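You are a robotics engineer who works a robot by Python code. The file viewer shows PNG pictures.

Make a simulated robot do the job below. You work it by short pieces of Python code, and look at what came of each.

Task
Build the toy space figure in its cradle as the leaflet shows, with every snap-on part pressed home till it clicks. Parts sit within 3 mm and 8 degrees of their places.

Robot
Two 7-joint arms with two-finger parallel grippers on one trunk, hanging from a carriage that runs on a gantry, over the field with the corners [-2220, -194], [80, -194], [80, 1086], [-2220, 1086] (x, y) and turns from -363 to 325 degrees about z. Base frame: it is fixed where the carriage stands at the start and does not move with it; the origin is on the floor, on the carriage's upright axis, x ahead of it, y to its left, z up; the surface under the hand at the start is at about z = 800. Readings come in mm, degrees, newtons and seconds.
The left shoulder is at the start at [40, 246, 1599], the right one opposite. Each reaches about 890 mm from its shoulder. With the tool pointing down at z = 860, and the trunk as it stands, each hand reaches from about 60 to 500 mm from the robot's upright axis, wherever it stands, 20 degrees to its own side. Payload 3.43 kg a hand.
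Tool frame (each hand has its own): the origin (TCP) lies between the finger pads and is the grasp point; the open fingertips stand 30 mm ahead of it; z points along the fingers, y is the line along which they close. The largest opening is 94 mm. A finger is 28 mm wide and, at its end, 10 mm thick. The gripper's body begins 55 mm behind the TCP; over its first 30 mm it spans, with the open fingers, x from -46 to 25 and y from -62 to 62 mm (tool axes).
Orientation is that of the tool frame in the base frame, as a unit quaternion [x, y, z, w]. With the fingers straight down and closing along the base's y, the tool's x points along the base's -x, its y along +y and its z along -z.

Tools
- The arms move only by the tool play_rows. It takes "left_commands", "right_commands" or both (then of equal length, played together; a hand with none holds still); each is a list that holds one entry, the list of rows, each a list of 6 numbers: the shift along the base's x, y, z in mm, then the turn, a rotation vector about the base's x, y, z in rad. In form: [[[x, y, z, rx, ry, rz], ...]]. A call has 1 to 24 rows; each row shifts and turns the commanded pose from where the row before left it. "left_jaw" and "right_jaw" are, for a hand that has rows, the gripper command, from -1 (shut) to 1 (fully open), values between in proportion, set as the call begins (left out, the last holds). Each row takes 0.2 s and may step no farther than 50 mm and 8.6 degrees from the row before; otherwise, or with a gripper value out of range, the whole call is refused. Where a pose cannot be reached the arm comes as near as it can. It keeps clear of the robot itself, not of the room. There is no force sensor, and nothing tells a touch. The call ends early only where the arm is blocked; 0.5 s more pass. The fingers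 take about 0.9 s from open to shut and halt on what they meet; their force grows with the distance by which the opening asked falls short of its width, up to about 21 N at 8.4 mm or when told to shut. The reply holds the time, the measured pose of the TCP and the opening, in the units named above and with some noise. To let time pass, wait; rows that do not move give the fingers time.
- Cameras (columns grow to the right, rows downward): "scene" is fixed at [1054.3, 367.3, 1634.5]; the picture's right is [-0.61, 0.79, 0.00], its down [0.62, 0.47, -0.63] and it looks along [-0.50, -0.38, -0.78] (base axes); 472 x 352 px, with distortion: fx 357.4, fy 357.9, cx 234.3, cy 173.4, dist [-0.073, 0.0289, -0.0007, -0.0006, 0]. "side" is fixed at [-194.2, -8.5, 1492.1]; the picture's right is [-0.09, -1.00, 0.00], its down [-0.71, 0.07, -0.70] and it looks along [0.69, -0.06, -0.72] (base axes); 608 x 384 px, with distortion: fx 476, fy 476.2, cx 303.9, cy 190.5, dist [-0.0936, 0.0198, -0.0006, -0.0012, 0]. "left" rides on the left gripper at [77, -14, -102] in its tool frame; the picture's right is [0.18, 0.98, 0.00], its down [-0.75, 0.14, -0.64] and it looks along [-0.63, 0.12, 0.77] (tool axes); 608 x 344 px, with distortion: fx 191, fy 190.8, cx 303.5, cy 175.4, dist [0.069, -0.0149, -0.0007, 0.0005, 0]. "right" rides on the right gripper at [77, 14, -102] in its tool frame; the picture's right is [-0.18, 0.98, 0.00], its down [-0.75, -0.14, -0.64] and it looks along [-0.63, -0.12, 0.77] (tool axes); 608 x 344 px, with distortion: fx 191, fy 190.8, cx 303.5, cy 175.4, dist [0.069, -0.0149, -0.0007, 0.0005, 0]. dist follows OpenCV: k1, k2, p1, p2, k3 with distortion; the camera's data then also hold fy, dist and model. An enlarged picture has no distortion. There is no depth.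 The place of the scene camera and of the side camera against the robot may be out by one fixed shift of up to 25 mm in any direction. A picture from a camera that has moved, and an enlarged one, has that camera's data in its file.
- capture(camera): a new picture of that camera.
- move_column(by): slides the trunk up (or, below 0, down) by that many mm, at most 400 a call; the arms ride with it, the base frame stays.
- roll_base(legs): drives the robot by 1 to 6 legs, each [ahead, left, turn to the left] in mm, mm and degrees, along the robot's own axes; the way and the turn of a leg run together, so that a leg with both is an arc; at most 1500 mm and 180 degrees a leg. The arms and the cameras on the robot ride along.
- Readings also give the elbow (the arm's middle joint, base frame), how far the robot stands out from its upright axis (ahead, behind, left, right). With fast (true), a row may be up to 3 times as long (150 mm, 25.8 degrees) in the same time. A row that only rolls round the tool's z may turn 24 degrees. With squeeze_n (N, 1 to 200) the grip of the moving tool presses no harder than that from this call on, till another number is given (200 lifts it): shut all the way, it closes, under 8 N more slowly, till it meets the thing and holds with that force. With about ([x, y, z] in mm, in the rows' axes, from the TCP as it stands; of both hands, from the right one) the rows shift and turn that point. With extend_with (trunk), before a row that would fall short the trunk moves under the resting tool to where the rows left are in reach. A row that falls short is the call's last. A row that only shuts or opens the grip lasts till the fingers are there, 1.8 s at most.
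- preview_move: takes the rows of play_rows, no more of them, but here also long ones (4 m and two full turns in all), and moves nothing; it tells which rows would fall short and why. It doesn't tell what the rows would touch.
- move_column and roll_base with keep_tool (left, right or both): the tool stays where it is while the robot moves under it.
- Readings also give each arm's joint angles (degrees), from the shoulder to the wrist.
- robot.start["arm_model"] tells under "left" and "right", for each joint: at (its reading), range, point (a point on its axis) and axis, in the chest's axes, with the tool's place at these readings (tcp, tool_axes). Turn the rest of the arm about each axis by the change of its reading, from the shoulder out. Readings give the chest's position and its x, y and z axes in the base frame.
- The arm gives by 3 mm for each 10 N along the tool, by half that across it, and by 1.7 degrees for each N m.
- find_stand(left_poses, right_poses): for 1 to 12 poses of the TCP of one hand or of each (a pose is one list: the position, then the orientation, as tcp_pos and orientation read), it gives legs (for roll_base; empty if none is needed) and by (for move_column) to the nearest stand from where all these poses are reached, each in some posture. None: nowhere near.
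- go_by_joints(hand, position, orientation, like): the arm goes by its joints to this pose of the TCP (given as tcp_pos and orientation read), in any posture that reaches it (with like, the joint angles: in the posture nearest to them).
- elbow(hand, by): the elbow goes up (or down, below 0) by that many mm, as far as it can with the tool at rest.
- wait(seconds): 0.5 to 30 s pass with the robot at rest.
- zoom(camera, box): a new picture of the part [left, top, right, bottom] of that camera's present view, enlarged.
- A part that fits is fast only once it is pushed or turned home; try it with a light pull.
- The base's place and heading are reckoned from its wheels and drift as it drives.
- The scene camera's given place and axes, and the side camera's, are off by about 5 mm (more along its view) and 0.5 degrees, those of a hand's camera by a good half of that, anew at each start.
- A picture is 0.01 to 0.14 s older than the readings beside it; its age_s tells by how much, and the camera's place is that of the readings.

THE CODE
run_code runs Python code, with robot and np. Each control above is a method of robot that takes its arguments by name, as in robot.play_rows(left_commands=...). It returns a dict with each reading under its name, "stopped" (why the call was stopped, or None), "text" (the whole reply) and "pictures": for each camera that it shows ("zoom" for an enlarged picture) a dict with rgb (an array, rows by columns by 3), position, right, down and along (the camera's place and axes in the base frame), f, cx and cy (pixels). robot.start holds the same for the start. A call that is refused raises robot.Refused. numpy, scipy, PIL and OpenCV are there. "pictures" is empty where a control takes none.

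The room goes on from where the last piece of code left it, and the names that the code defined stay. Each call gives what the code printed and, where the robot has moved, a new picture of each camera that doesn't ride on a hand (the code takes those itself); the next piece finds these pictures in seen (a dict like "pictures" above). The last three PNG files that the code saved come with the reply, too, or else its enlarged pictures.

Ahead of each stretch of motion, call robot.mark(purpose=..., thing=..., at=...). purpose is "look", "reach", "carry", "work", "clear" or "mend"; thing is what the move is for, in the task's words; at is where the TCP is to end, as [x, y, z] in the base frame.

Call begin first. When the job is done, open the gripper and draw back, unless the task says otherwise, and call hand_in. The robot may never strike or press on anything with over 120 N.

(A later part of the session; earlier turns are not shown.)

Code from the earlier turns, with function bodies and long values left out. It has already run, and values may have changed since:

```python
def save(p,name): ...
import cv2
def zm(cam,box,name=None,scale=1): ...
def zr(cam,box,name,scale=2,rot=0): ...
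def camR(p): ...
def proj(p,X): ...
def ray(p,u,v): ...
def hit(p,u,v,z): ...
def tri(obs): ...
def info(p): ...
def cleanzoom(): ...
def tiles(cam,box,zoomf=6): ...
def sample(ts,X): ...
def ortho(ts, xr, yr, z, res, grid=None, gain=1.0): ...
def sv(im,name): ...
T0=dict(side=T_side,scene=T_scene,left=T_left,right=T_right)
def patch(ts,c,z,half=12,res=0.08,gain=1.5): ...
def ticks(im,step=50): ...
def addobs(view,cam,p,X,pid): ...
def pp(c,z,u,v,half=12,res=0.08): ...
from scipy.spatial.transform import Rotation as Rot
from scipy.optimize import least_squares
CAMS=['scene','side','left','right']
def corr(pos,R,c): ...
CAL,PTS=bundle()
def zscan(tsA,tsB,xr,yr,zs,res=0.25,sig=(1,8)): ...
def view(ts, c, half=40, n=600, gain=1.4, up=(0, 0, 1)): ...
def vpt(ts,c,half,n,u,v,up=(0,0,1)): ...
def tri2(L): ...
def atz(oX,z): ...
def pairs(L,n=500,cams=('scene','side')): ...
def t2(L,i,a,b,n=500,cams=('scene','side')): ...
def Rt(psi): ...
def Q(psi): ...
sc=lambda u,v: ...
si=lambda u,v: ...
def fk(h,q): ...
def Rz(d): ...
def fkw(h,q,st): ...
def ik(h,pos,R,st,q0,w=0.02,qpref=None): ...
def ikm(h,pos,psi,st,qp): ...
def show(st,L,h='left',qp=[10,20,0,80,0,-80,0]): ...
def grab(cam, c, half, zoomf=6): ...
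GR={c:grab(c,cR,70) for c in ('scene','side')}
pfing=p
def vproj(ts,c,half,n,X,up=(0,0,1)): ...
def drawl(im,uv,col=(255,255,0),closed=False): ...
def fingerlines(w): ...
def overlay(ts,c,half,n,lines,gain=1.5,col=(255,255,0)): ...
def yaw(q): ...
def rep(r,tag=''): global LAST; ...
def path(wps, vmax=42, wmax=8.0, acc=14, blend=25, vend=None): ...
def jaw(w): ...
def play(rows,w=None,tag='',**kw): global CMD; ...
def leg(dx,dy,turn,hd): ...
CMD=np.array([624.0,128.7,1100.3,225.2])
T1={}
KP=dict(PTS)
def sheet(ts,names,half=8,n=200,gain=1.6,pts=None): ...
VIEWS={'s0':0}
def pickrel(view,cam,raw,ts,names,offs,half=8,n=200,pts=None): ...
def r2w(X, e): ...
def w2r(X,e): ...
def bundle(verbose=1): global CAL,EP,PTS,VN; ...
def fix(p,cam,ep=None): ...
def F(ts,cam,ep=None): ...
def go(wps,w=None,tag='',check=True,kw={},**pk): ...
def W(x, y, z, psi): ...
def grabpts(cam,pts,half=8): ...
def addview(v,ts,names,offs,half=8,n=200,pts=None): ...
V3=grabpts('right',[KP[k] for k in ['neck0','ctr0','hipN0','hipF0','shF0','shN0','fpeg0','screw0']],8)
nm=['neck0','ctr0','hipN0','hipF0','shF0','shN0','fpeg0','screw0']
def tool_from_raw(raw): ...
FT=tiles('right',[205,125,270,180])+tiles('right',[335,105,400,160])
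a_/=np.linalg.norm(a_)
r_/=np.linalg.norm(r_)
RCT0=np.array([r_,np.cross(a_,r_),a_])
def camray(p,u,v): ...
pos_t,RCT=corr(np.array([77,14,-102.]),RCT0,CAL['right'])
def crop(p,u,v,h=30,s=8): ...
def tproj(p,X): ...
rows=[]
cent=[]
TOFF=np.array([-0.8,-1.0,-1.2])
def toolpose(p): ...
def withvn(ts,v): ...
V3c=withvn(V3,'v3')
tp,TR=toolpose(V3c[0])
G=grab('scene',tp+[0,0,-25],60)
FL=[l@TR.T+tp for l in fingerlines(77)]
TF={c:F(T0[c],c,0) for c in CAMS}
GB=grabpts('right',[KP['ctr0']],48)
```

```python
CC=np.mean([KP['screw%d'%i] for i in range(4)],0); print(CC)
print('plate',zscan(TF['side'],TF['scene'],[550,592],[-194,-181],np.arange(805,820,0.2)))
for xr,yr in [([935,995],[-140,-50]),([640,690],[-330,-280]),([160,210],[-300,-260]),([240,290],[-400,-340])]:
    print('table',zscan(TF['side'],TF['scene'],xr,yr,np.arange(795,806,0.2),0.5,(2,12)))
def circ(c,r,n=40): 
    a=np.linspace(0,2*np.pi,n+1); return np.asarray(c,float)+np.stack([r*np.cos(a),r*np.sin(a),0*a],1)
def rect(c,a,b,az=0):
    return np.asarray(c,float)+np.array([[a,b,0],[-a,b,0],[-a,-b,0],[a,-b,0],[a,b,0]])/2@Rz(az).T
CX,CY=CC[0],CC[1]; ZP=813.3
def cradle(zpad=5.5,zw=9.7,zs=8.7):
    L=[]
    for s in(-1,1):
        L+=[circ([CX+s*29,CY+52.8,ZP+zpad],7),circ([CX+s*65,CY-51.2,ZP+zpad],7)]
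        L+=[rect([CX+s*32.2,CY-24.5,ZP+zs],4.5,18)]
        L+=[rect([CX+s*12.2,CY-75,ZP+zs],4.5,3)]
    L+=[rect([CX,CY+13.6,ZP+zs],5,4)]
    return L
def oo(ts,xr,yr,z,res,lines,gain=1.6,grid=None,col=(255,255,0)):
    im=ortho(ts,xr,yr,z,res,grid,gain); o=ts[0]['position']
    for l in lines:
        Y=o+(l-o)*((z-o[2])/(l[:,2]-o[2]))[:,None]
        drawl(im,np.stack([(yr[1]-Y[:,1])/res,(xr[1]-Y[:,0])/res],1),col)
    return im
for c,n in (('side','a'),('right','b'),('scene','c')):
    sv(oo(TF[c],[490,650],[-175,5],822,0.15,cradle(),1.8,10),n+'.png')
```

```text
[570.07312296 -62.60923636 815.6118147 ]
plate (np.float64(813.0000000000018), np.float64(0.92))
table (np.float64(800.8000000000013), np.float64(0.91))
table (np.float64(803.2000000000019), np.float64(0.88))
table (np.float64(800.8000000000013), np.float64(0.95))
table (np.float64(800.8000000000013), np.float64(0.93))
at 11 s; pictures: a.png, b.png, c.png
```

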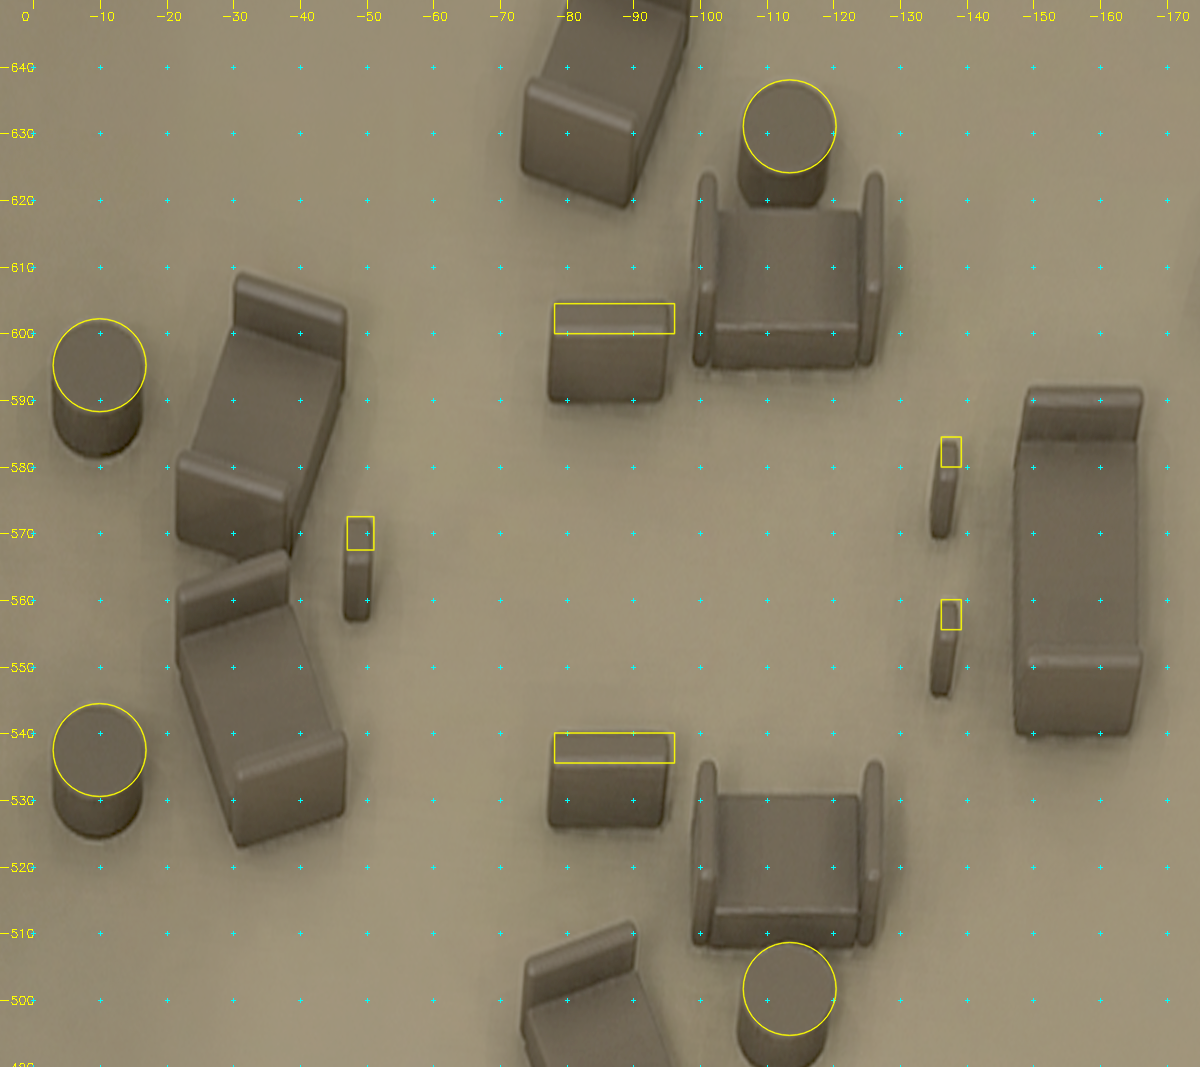

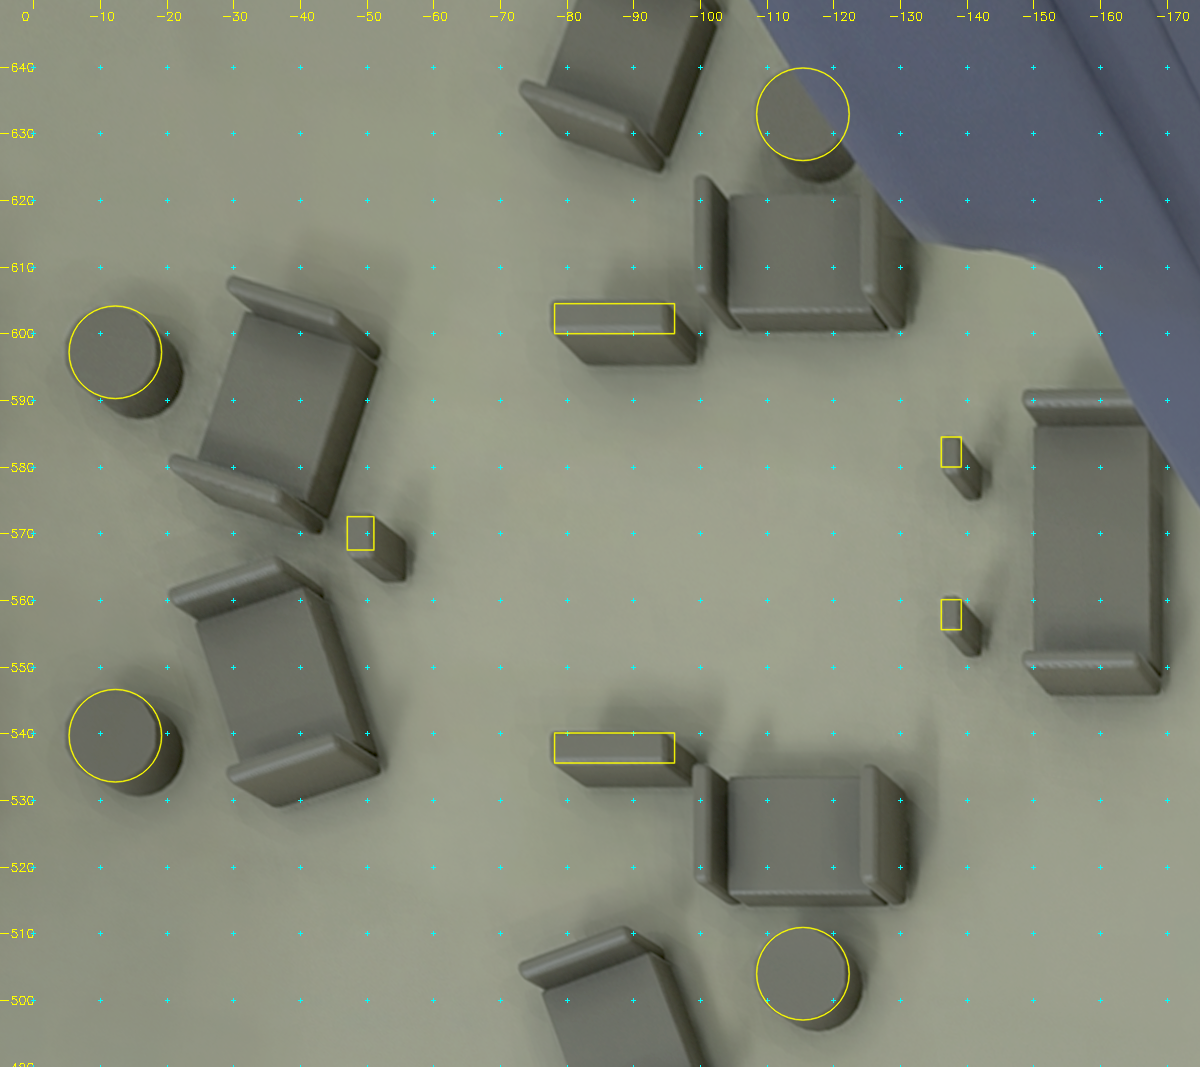

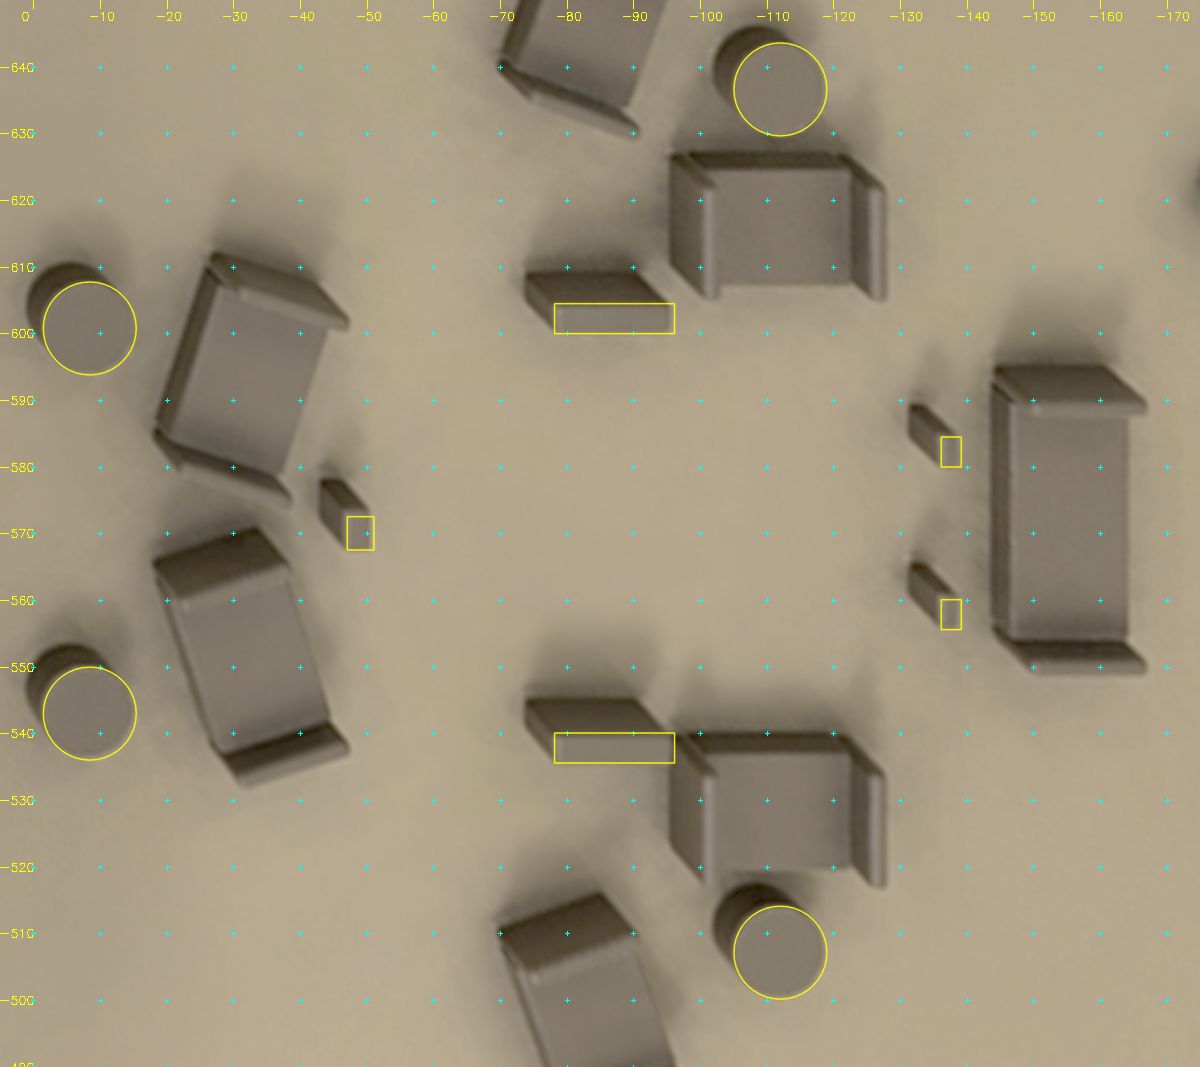

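```python
ZP=813.0; ZT=800.8
OFF=CMD-np.array([*tp,97.6]); print(OFF)
def C_(x,y,z,psi): return list(np.array([x,y,z,psi],float)+OFF)
def grip(w=0,tag='grip',**kw): return play([[0,0,0,0,0,0]],w,tag,**kw)
robot.mark(purpose="reach",thing="back shell",at=[850,7,845])
r=go([C_(850.1,7.3,858,97.2),C_(850.1,7.3,845.2,97.2)],tag='down',acc=8,vmax=20)
r=grip(0)
V4=grabpts('right',[KP[k] for k in ['neck0','ctr0','hipN0','hipF0','shF0','shN0','fpeg0','screw0']],8)
sv(sheet(V4,nm),'a.png')
save(zm('right',[200,60,400,200]),'b.png')
print(toolpose(V4[0])[0])
```

```text
[ 1.01760323 -0.65898311  0.49438657 -0.19823398]
down t 12.0 stop None tcp [850.8, 8.2, 844.8] psi 96.97 tilt [-0.1   0.24] w 75.8 | cmd [851.12   6.64 845.69  97.  ] 
    q [37.1, 16.6, 24.6, 47.3, 41.2, -86.4, 57.7] elb [511.2, -39.0, 1084.8] chest [77.6, 29.5, 1324.0] hd 45.3 L [357.1, 398.8, 791.5]
grip t 13.3 stop None tcp [851.0, 8.3, 845.1] psi 96.97 tilt [-0.1   0.24] w 57.5 | cmd [851.12   6.64 845.69  97.  ] 
    q [37.1, 16.6, 24.6, 47.3, 41.2, -86.4, 57.7] elb [511.2, -39.0, 1084.8] chest [77.6, 29.5, 1324.0] hd 45.3 L [357.3, 398.8, 791.5]
[849.58954531   7.6044408  845.81824216]
at 13 s; pictures: scene, side, a.png, b.png
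```

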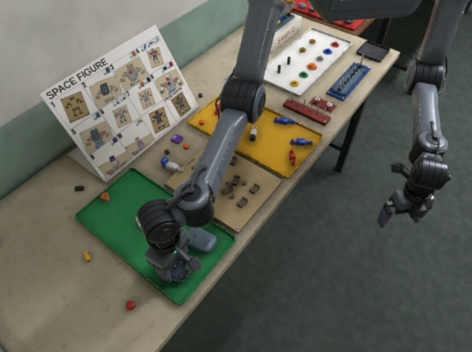

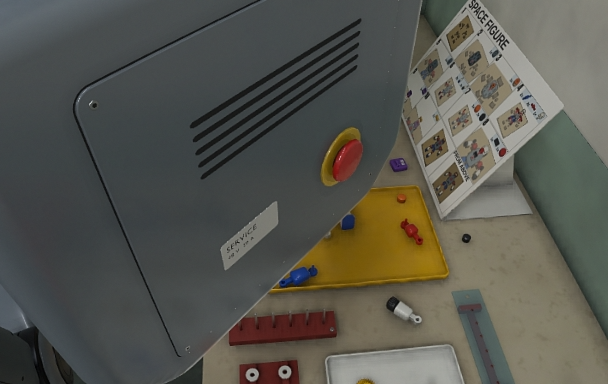

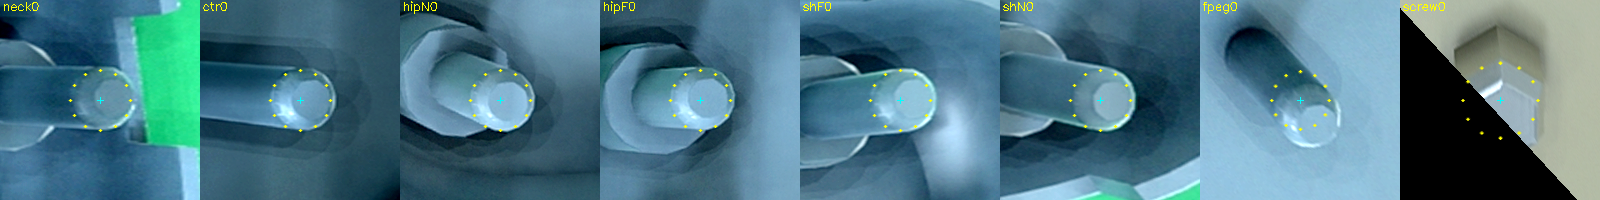

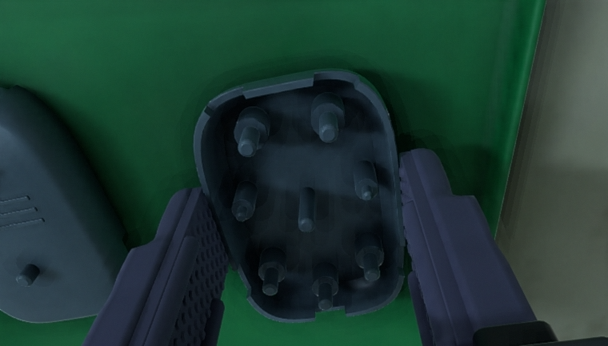

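```python
def polyshape(V,step=0.25):
    P=[];N=[]
    for a,b in zip(V[:-1],V[1:]):
        L=np.linalg.norm(b-a); m=max(2,int(L/step)); t=(np.arange(m)+.5)/m
        d=(b-a)/L; P.append(a+t[:,None]*(b-a)); N.append(np.tile([d[1],-d[0]],(m,1)))
    return np.vstack(P),np.vstack(N)
def shape(k):
    s=SH[k.rstrip('0123456789')]
    if s[0]=='c': return [polyshape(circ([0,0,0],r,48)[:,:2],10) for r in s[1:]]
    if s[0]=='h': return [polyshape(circ([0,0,0],s[1],6)[:,:2])]
    if s[0]=='r': return [polyshape(rect([0,0,0],s[1],s[2],s[3] if len(s)>3 else 0)[:,:2])]
SH=dict(screw=('h',3.15),pad=('c',7.0),stop=('r',4.5,17.7),hstop=('r',5,3.9),nstop=('r',4.4,2.9),peg=('c',2.4),ring=('c',6.5),spool=('c',10.1),fpeg=('c',2.3))
def autopick(ts,c,k,rng=2.5,half=None,n=200,shp=None):
    sh=shp or shape(k); P=np.vstack([s[0] for s in sh]); N=np.vstack([s[1] for s in sh])
    half=half or float(np.abs(P).max()+rng+1); res=2*half/n
    im=np.ascontiguousarray(ortho(ts,[c[0]-half,c[0]+half+1e-6],[c[1]-half,c[1]+half+1e-6],c[2],res,None,1.6)[:n,:n])
    g=cv2.GaussianBlur(im.astype(np.float32),(0,0),0.14/res)
    gu=cv2.Sobel(g,cv2.CV_32F,1,0); gv=cv2.Sobel(g,cv2.CV_32F,0,1)
    sc=np.percentile(np.sqrt((gu**2+gv**2).sum(-1)),88)
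    def score(D):
        U=(n/2-(P[None,:,1]+D[:,None,1])/res).astype(np.float32); V=(n/2-(P[None,:,0]+D[:,None,0])/res).astype(np.float32)
        a=cv2.remap(gu,U,V,cv2.INTER_LINEAR); b=cv2.remap(gv,U,V,cv2.INTER_LINEAR)
        m=np.linalg.norm(a*N[None,:,1,None]+b*N[None,:,0,None],axis=-1); return (m/(m+sc)).mean(1)
    d=np.zeros(2)
    for r_,st in((rng,0.1),(0.12,0.02)):
        gx=np.arange(-r_,r_+1e-6,st); D=np.stack(np.meshgrid(gx,gx),-1).reshape(-1,2)+d; s=score(D); d=D[s.argmax()]
    lo,hi=np.percentile(im,0.5),np.percentile(im,99.8); im=np.clip((im.astype(float)-lo)/(hi-lo+1)*255,0,255).astype(np.uint8)
    for q in (P+d)[::max(1,len(P)//24)]: cv2.circle(im,(int((n/2-q[1]/res)*16),int((n/2-q[0]/res)*16)),14,(255,255,0),-1,cv2.LINE_AA,4)
    cv2.drawMarker(im,(n//2,n//2),(0,255,255),cv2.MARKER_CROSS,7,1); cv2.putText(im,'%s %.1f %.1f /%.3f'%(k,d[0],d[1],res),(2,10),0,0.38,(255,255,0),1)
    return np.array([c[0]+d[0],c[1]+d[1],c[2]]),float(s.max()),im
def autos(ts,names,pts=None,rng=2.5,n=200):
    pts=pts or KP; out={}; ims=[]
    for k in names:
        X,s,im=autopick(ts,pts[k],k,rng,n=n); out[k]=X; ims.append(im)
    return out,ims
def tile_ims(ims,per=8):
    ims=list(ims); per=min(per,len(ims))
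    while len(ims)%per: ims.append(np.zeros_like(ims[0]))
    return np.vstack([np.hstack(ims[i:i+per]) for i in range(0,len(ims),per)])
def moved(ts,d):
    out=[]
    for p in ts:
        q=dict(p); q['position']=p['position']+d[:3]; q['right'],q['down'],q['along']=camR(p)@Rot.from_rotvec(d[3:]).as_matrix().T; out.append(q)
    return out
def pnp(ts,found,pts=None,sp=1.0,sr=0.12,sig=0.15,verbose=True):
    pts=pts or KP; p=ts[0]; ks=list(found)
    xy=np.array([(camR(p)@(found[k]-p['position'])) for k in ks]); xy=xy[:,:2]/xy[:,2:]; X=np.array([pts[k] for k in ks])
    def f(d,full=False):
        q=moved([p],d*[1,1,1,.01,.01,.01])[0]; Y=(X-q['position'])@camR(q).T; e=(Y[:,:2]/Y[:,2:]-xy)*Y[:,2:]
        if full: return e
        return np.concatenate([(e/sig).ravel(),d[:3]/sp,d[3:]*.01/np.radians(sr)])
    s=least_squares(f,np.zeros(6),loss='soft_l1',f_scale=2); d=s.x*[1,1,1,.01,.01,.01]
    if verbose: print('pnp shift',d[:3].round(2),'turn',np.degrees(d[3:]).round(2),'res',dict(zip(ks,np.linalg.norm(f(s.x,True),axis=1).round(2).tolist())))
    return moved(ts,d)
def truepose(ts,setoff=True):
    global OFF
    tp,TR=toolpose(ts[0]); ps=np.degrees(np.arctan2(TR[1,0],TR[0,0])); ps+=360*round((CMD[3]-ps)/360)
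    if setoff: OFF=CMD-np.array([*tp,ps])
    print('true tcp',tp.round(2),'psi %.2f'%ps,'tilt',np.degrees(TR[:2,2]).round(2),'OFF',(CMD-np.array([*tp,ps])).round(2)); return tp,TR
for i,s in enumerate((-1,1)):
    KP['pad%d'%i]=np.array([CX+s*29,CY+52.8,818.8]); KP['pad%d'%(i+2)]=np.array([CX+s*65,CY-51.15,818.8])
    KP['stop%d'%i]=np.array([CX+s*32.25,CY-24.1,822]); KP['nstop%d'%i]=np.array([CX+s*12.2,CY-74.8,822])
KP['hstop0']=np.array([CX,CY+13.7,822])
tp4,TR4=toolpose(V4[0])
INH={k:(KP[k]+[0,-0.25,0]-tp4)@TR4 for k in ['neck0','ctr0','hipN0','hipF0','shF0','shN0']}
print({k:v.round(2) for k,v in INH.items()})
robot.mark(purpose="carry",thing="back shell",at=[570,-93,854])
r=go([C_(850.1,7.3,895,97.2),C_(570,-93,895,90),C_(570,-93,870,90)],tag='carry')
p=robot.capture(camera='right')['pictures']['right']; save(zm('right',[150,0,450,200]),'b.png')
```

```text
{'neck0': array([-31.59,   0.14,  19.65]), 'ctr0': array([ 1.49,  0.15, 18.8 ]), 'hipN0': array([ 27.5, -10.9,  19.9]), 'hipF0': array([27.57, 11.08, 19.86]), 'shF0': array([-21.57,  17.35,  19.71]), 'shN0': array([-21.67, -16.86,  19.74])}
carry t 15.9 stop None tcp [572.4, -93.0, 870.4] psi 89.84 tilt [-0.08  0.24] w 57.5 | cmd [571.02 -93.66 870.49  89.8 ] 
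    q [-20.8, 10.9, 17.0, 120.0, 53.1, -110.2, 71.5] elb [269.9, -231.3, 1007.2] chest [77.8, 29.7, 1323.9] hd 45.3 L [357.5, 399.1, 791.6]
at 16 s; pictures: scene, side, b.png
```

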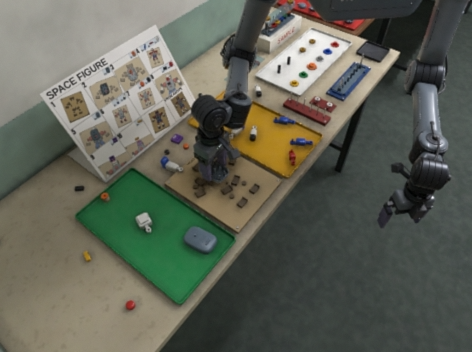

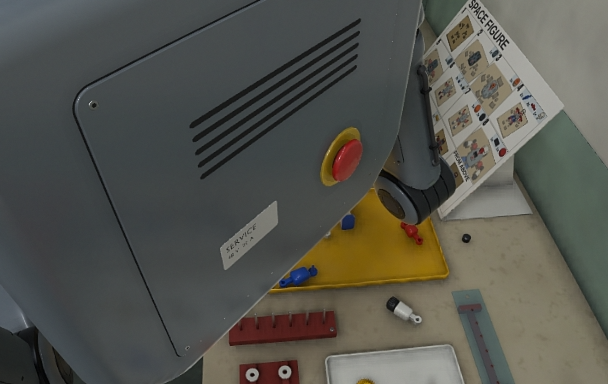

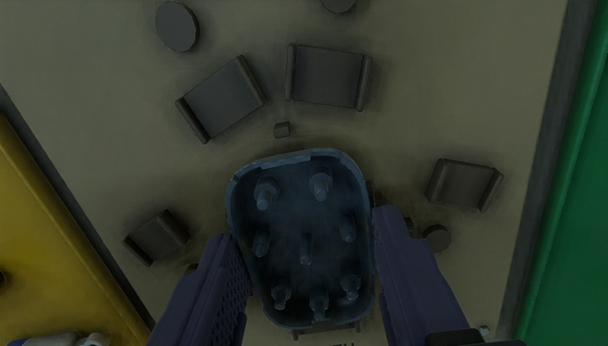

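```python
names=['pad0','pad3','hstop0','screw1']
V=grabpts('right',[KP[k] for k in names],10)
f,ims=autos(V,names,rng=3.5)
Vc=pnp(V,f); truepose(V,False); tp,TR=truepose(Vc)
H={'peg%d'%i:tp+TR@v for i,v in enumerate(INH.values())}
Vh=moved(grabpts('right',list(H.values()),6),np.r_[Vc[0]['position']-V[0]['position'],Rot.from_matrix(camR(Vc[0]).T@camR(V[0])).as_rotvec()])
f2,ims2=autos(Vh,list(H),H,rng=1.2)
sv(tile_ims(ims+ims2,5),'a.png')
for k in H: print(k,H[k].round(2),f2[k].round(2))
```

```text
pnp shift [-0.51 -0.35 -0.68] turn [ 0.02  0.03 -0.07] res {'pad0': 0.07, 'pad3': 0.25, 'hstop0': 0.15, 'screw1': 0.14}
true tcp [572.37 -93.25 870.52] psi 90.04 tilt [0.01 0.28] OFF [-1.35 -0.41 -0.03 -0.24]
true tcp [571.72 -93.55 869.82] psi 89.97 tilt [-0.02  0.3 ] OFF [-0.7  -0.11  0.67 -0.17]
peg0 [ 571.83 -125.03  850.01] [ 571.95 -125.37  850.01]
peg1 [571.86 -91.95 851.03] [571.86 -92.27 851.03]
peg2 [560.83 -65.93 850.07] [560.75 -66.11 850.07]
peg3 [582.81 -65.88 850.11] [582.95 -66.12 850.11]
peg4 [ 589.05 -115.02  850.  ] [ 589.07 -115.38  850.  ]
peg5 [ 554.84 -115.1   849.97] [ 554.82 -115.38  849.97]
at 16 s; pictures: a.png
```

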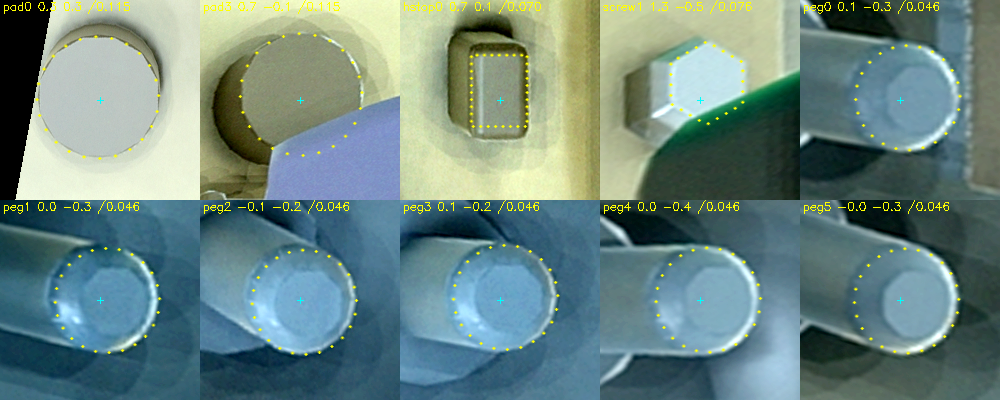

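```python
def rel(dx=0,dy=0,dz=0,dp=0): return list(CMD+np.array([dx,dy,dz,dp]))
r=go([rel(-1.8,1.05,-5),rel(-1.8,1.05,-15.8)],tag='seat',acc=4,vmax=8)
robot.mark(purpose="clear",thing="back shell",at=[570,-93,890])
r=grip(68,'open')
r=go([rel(0,0,22)],tag='up',acc=10)
names=['pad0','pad3','hstop0']
SHELL=dict(neck=(0,-31.05,21.5),ctr=(0,2.05,22.5),hipN=(-11,28.05,21.5),hipF=(11,28.05,21.5),shF=(17.1,-21.05,21.5),shN=(-17.1,-21.05,21.5))
H={'peg%d'%i:np.array([CX,-93.1,ZP])+v for i,v in enumerate(SHELL.values())}
V=grabpts('right',[KP[k] for k in names]+list(H.values()),9)
f,ims=autos(V,names,rng=3.5)
Vc=pnp(V,f); tp,TR=truepose(Vc)
f2,ims2=autos(Vc,list(H),H,rng=2)
sv(tile_ims(ims+ims2,5),'a.png')
for k in H: print(k,H[k].round(2),(f2[k]-H[k]).round(2))
sv(oo(F(tiles('right',[240,60,370,190],4),'right'),[520,620],[-150,-35],829,0.15,[],1.7,10),'b.png')
```

```text
seat t 17.1 stop None tcp [569.5, -91.5, 853.2] psi 89.84 tilt [-0.08  0.24] w 57.5 | cmd [569.22 -92.61 854.69  89.8 ] 
    q [-20.3, 8.5, 17.2, 117.9, 53.7, -107.1, 69.3] elb [259.4, -216.3, 1002.1] chest [77.7, 29.5, 1323.9] hd 45.3 L [357.4, 399.3, 792.7]
open t 17.8 stop None tcp [569.6, -92.0, 853.2] psi 89.84 tilt [-0.08  0.24] w 68.4 | cmd [569.22 -92.61 854.69  89.8 ] 
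    q [-20.3, 8.4, 17.3, 117.9, 53.7, -107.2, 69.2] elb [262.4, -219.1, 999.9] chest [77.7, 29.5, 1323.9] hd 45.3 L [357.4, 399.3, 792.7]
up t 18.7 stop None tcp [569.3, -90.7, 876.4] psi 89.84 tilt [0.   0.16] w 68.4 | cmd [569.22 -92.61 876.69  89.8 ] 
    q [-21.6, 11.4, 16.6, 121.5, 52.7, -110.9, 72.8] elb [267.6, -234.6, 1004.7] chest [77.7, 29.5, 1323.9] hd 45.3 L [357.5, 399.3, 792.7]
pnp shift [ 0.87 -0.24 -1.31] turn [-0.01 -0.05  0.18] res {'pad0': 0.2, 'pad3': 0.19, 'hstop0': 0.77}
true tcp [568.02 -92.95 875.67] psi 90.09 tilt [0.14 0.2 ] OFF [ 1.19  0.35  1.03 -0.29]
peg0 [ 570.07 -124.15  834.5 ] [-0.46  0.1   0.  ]
peg1 [570.07 -91.05 835.5 ] [-0.6  -0.12  0.  ]
peg2 [559.07 -65.05 834.5 ] [-0.72 -0.16  0.  ]
peg3 [581.07 -65.05 834.5 ] [-0.68 -0.18  0.  ]
peg4 [ 587.17 -114.15  834.5 ] [-0.66  0.08  0.  ]
peg5 [ 552.97 -114.15  834.5 ] [-0.34  0.02  0.  ]
at 19 s; pictures: scene, side, a.png, b.png
```

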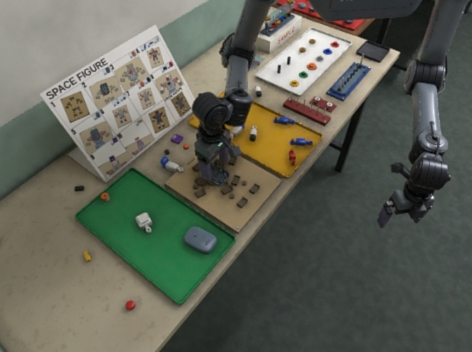

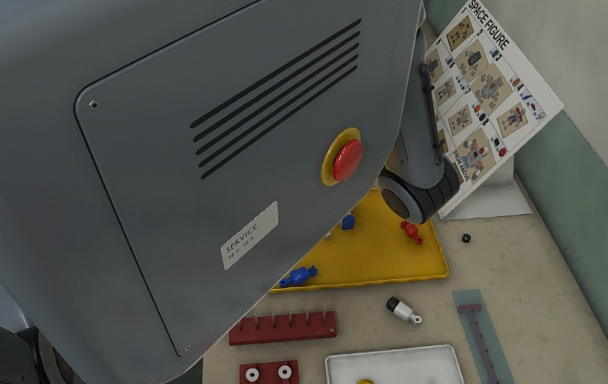

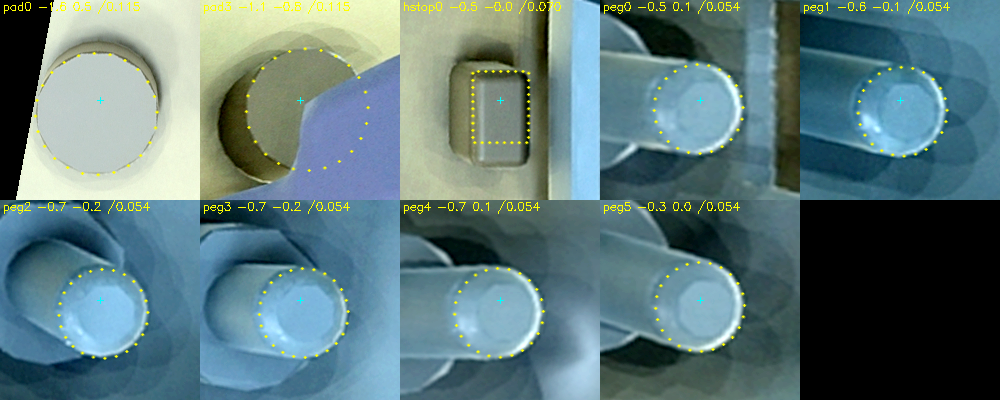

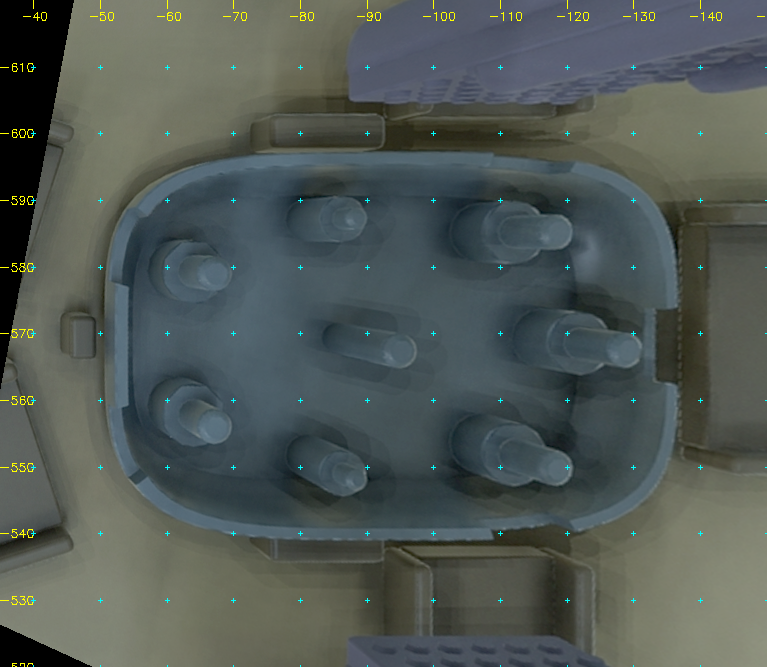

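```python
robot.mark(purpose="reach",thing="spool",at=[817,-294.5,847])
r=go([C_(590,-110,895,90),C_(816.8,-294.5,895,90),C_(816.8,-294.5,866,90)],w=38,tag='to spool')
V=grabpts('right',[KP['spool0'],KP['headring0']],14)
f,ims=autos(V,['spool0'],rng=3.5,n=300); print(f['spool0']-KP['spool0'])
truepose(V,False); Vc=pnp(V,f,sp=1,sr=0.05); tp,TR=truepose(Vc)
sv(ims[0],'a.png'); save(zm('right',[200,60,400,200]),'b.png')
```

```text
to spool t 21.5 stop None tcp [817.8, -291.2, 867.2] psi 89.84 tilt [-0.08  0.24] w 38.8 | cmd [ 817.99 -294.15  867.03   89.71] 
    q [17.6, 29.4, 52.1, 60.6, 35.5, -95.4, 42.3] elb [487.8, -174.5, 1061.9] chest [77.7, 29.5, 1323.8] hd 45.3 L [357.4, 399.3, 792.7]
[-1.04 -0.74  0.  ]
true tcp [ 815.8  -292.96  867.54] psi 89.97 tilt [0.03 0.19] OFF [ 2.19 -1.19 -0.52 -0.26]
pnp shift [ 0.96  0.51 -0.37] turn [ 0.   -0.01  0.  ] res {'spool0': 0.02}
true tcp [ 816.77 -292.44  867.16] psi 89.98 tilt [0.03 0.19] OFF [ 1.22 -1.71 -0.13 -0.26]
at 22 s; pictures: scene, side, a.png, b.png
```

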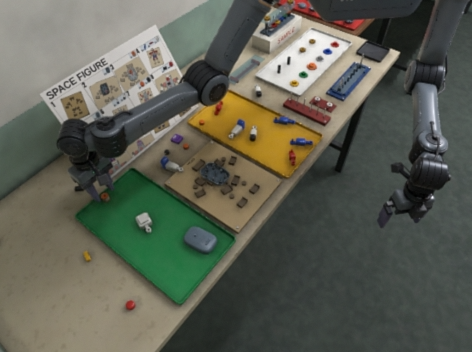

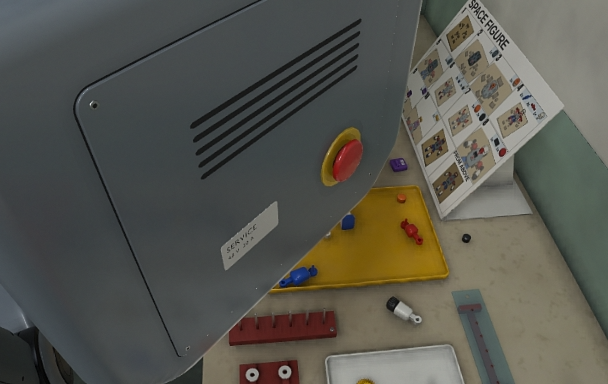

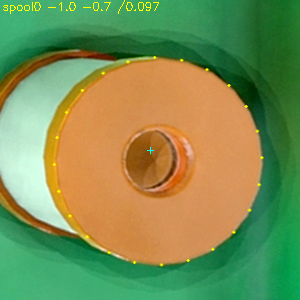

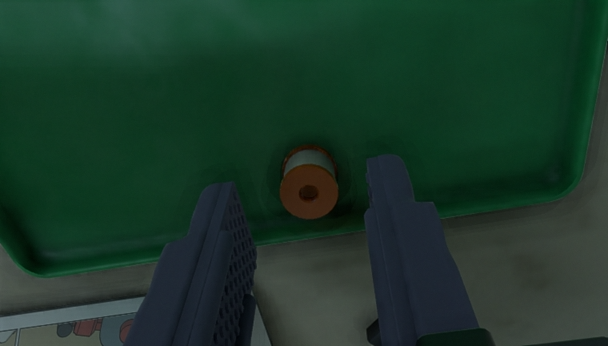

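```python
OFF=np.array([1.0,-1.1,0.4,-0.2])
r=go([C_(816.8,-294.5,846.9,90)],tag='down',acc=6,vmax=12)
r=grip(0)
V=grabpts('right',[KP['spool0']],14)
f,ims=autos(V,['spool0'],rng=3.5,n=300); print(f['spool0']-KP['spool0'])
tp,TR=truepose(V,False); sp_in=(f['spool0']-tp)@TR; print('spool top in hand',sp_in)
OFF=np.array([1.0,-0.3,0.4,-0.2])
robot.mark(purpose="carry",thing="spool",at=[569.5,-91,858])
r=go([C_(816.8,-294.5,895,90),C_(569.5,-91,895,180),C_(569.5,-91,884,180)],tag='carry')
save(zm('right',[200,40,400,200]),'b.png'); sv(ims[0],'a.png')
```

```text
down t 22.6 stop None tcp [816.4, -294.1, 847.8] psi 89.84 tilt [-0.08  0.24] w 38.8 | cmd [ 817.8 -295.6  847.3   89.8] 
    q [18.6, 29.0, 53.9, 57.3, 34.4, -91.6, 41.9] elb [489.2, -167.2, 1061.1] chest [77.5, 29.5, 1323.8] hd 45.3 L [357.2, 399.3, 792.7]
grip t 23.6 stop None tcp [816.7, -294.0, 848.0] psi 89.84 tilt [0.   0.16] w 18.7 | cmd [ 817.8 -295.6  847.3   89.8] 
    q [18.6, 29.0, 53.9, 57.3, 34.4, -91.6, 41.9] elb [489.2, -167.2, 1061.1] chest [77.7, 29.5, 1323.8] hd 45.3 L [357.4, 399.3, 792.7]
[-0.68 -0.38  0.  ]
true tcp [ 815.69 -295.07  847.64] psi 90.01 tilt [0.11 0.24] OFF [ 2.11 -0.53 -0.34 -0.21]
spool top in hand [ 0.0684808   0.36924203 24.72474026]
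carry t 29.2 stop None tcp [571.3, -88.2, 884.9] psi 179.89 tilt [ 0.11 -0.  ] w 18.7 | cmd [570.5 -91.3 884.4 179.8] 
    q [83.1, -13.0, 119.6, 121.4, 66.0, -21.6, -150.3] elb [481.9, 155.3, 1267.2] chest [77.3, 29.9, 1321.0] hd 45.3 L [357.6, 399.4, 792.9]
at 29 s; pictures: scene, side, b.png, a.png
```

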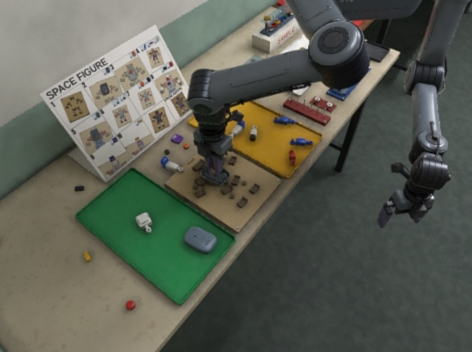

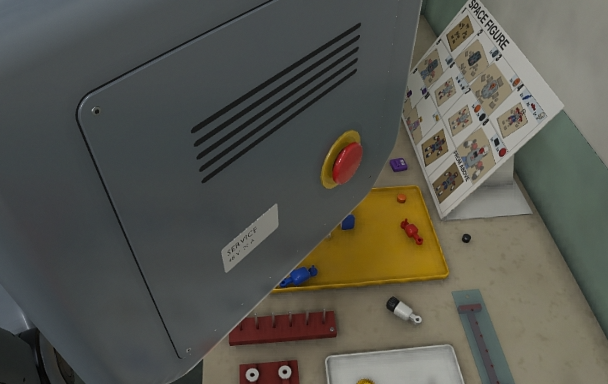

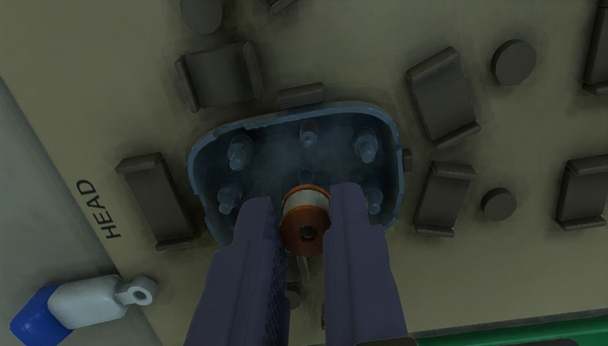

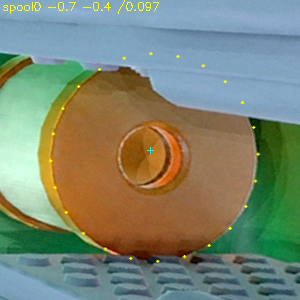

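```python
for i,(k,v) in enumerate(SHELL.items()): KP['peg%d'%i]=np.array([CX-0.58,-93.1,ZP])+v
def look(names,extra={},rng=3.5,rng2=1.5,half=9,sp=1.0,sr=0.12,per=6,n=200):
    global V,Vc,tp,TR
    p0=fix(robot.capture(camera='right')['pictures']['right'],'right'); t0,R0=toolpose(p0)
    V=grabpts('right',[KP[k] for k in names]+[t0+R0@v for v in extra.values()],half+3)
    f,ims=autos(V,names,rng=rng,n=n)
    truepose(V,False); Vc=pnp(V,f,sp=sp,sr=sr) if names else V; tp,TR=truepose(Vc,False)
    H={k:tp+TR@v for k,v in extra.items()}
    f2,ims2=autos(Vc,list(H),H,rng=rng2,n=n)
    for k in H: print(k,'world',f2[k].round(2),'in hand',((f2[k]-tp)@TR).round(2))
    sv(tile_ims(ims+ims2,per),'a.png')
    return f,f2
SH['hole']=('c',3.1)
f,f2=look(['pad0','pad1','peg2','peg5','peg0'],dict(spool=sp_in))
sv(oo(Vc,[540,600],[-125,-60],835.5,0.1,[circ(KP['peg1'],2.4),circ([*KP['peg1'][:2],815.5],2.4)],1.7,10),'b.png')
```

```text
true tcp [570.53 -91.22 883.8 ] psi 179.99 tilt [ 0.05 -0.09] OFF [-0.03 -0.08  0.6  -0.19]
pnp shift [ 1.04  0.68 -0.03] turn [-0.01 -0.1  -0.07] res {'pad0': 0.14, 'pad1': 0.17, 'peg2': 0.28, 'peg5': 0.11, 'peg0': 0.07}
true tcp [571.72 -90.65 883.9 ] psi 179.92 tilt [ 0.14 -0.11] OFF [-1.22 -0.65  0.5  -0.12]
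spool world [571.78 -90.3  859.18] in hand [1.000e-02 3.900e-01 2.472e+01]
at 29 s; pictures: a.png, b.png
```

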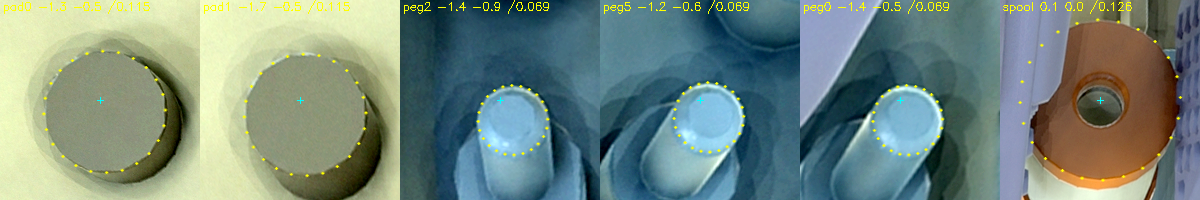

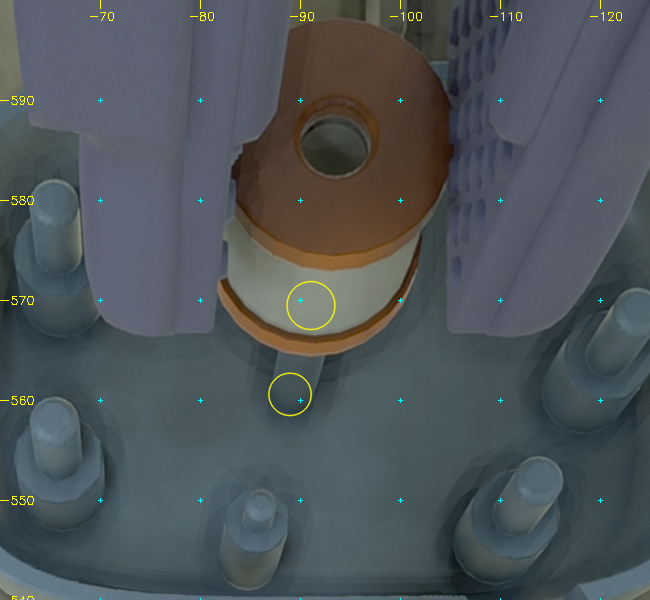

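```python
r=go([rel(-1.8,-0.6,-3.5)],tag='align',acc=3)
f,f2=look(['pad0','pad1','peg2','peg5','peg0'],dict(spool=sp_in))
print('error',f2['spool']-KP['peg1'])
```

```text
align t 30.1 stop None tcp [567.9, -90.7, 879.9] psi 179.89 tilt [-0.   -0.11] w 18.7 | cmd [568.7 -91.9 880.9 179.8] 
    q [82.5, -13.0, 120.0, 121.3, 65.7, -22.3, -150.0] elb [474.1, 159.5, 1260.4] chest [77.2, 29.9, 1321.0] hd 45.3 L [357.5, 399.3, 792.8]
true tcp [567.9  -92.06 878.49] psi 179.91 tilt [-0.02 -0.06] OFF [ 0.8   0.16  2.41 -0.11]
pnp shift [0.79 0.72 0.8 ] turn [-0.02 -0.09 -0.02] res {'pad0': 0.15, 'pad1': 0.13, 'peg2': 0.26, 'peg5': 0.1, 'peg0': 0.12}
true tcp [568.85 -91.42 879.42] psi 179.89 tilt [ 0.07 -0.08] OFF [-0.15 -0.48  1.48 -0.09]
spool world [568.83 -91.01 854.7 ] in hand [ 0.05  0.45 24.73]
error [-0.65904356  0.04070008 19.19743174]
at 30 s; pictures: scene, side, a.png
```

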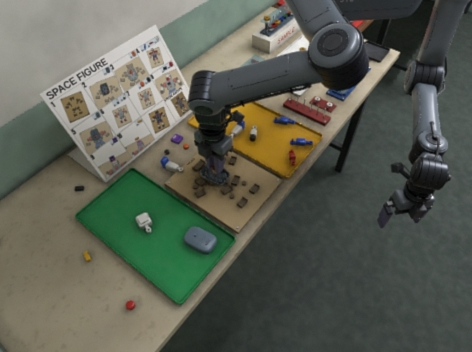

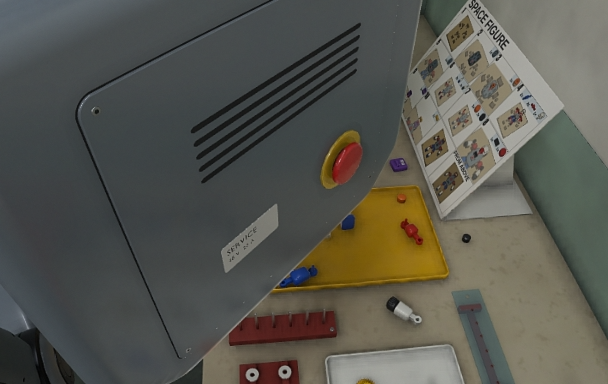

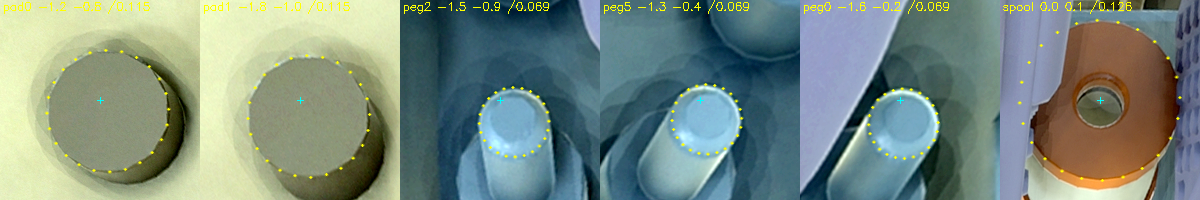

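```python
r=go([rel(0.5,0,-2),rel(0.5,0,-21)],tag='insert',acc=3,vmax=7)
f,f2=look(['pad0','pad1','peg2','peg5'],dict(spool=sp_in))
sv(view(Vc,[570,-91,830],25,500,1.7),'b.png')
```

```text
insert t 31.4 stop None tcp [568.7, -89.0, 858.3] psi 179.89 tilt [ 0.11 -0.11] w 18.7 | cmd [569.2 -91.9 859.9 179.8] 
    q [80.1, -12.9, 121.5, 118.4, 63.7, -24.1, -147.1] elb [476.5, 153.2, 1247.4] chest [77.2, 29.9, 1321.0] hd 45.3 L [357.4, 399.3, 792.7]
true tcp [569.91 -91.45 858.82] psi 179.96 tilt [ 0.15 -0.04] OFF [-0.71 -0.45  1.08 -0.16]
pnp shift [-0.87  0.26  0.23] turn [ 0.02  0.05 -0.06] res {'pad0': 0.05, 'pad1': 0.06, 'peg2': 0.16, 'peg5': 0.14}
true tcp [568.94 -91.24 858.99] psi 179.90 tilt [ 0.1  -0.02] OFF [ 0.26 -0.66  0.91 -0.1 ]
spool world [568.92 -90.89 834.26] in hand [ 0.07  0.35 24.72]
at 31 s; pictures: scene, side, a.png, b.png
```

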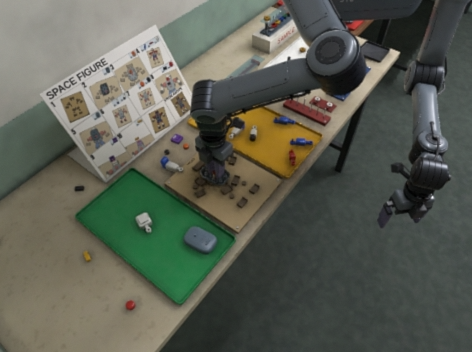

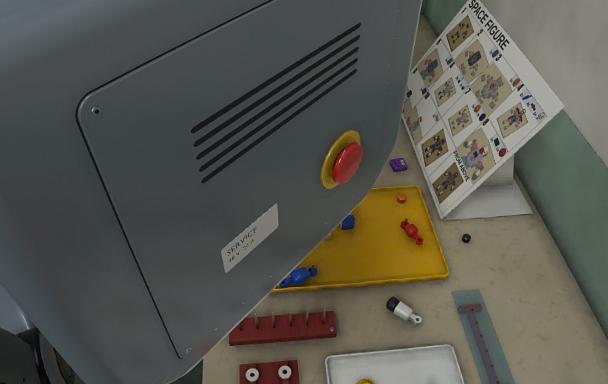

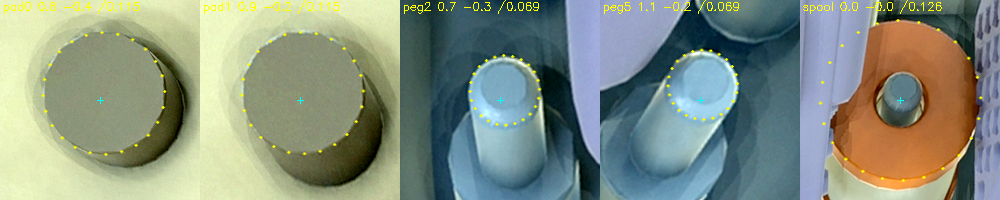

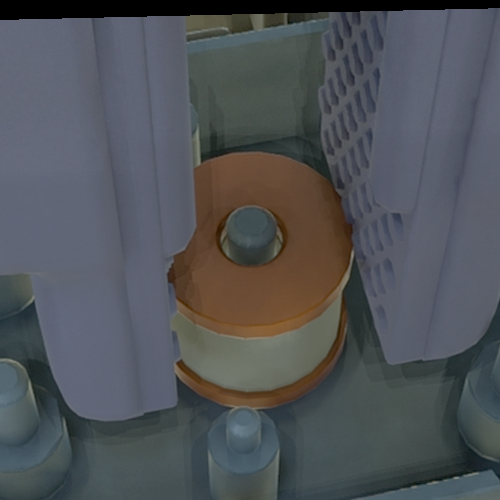

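```python
TF={c:F(T0[c],c,0) for c in CAMS}
T1r=withvn(F(T1['right'],'right',1),'v1')
for z in (826,830):
    sv(np.hstack([ortho(t,[775,840],[-180,-105],z,0.15,5,1.2) for t in (TF['scene'],TF['side'],T1r)]),'a.png' if z==826 else 'b.png')
```

```text
at 31 s; pictures: a.png, b.png
```

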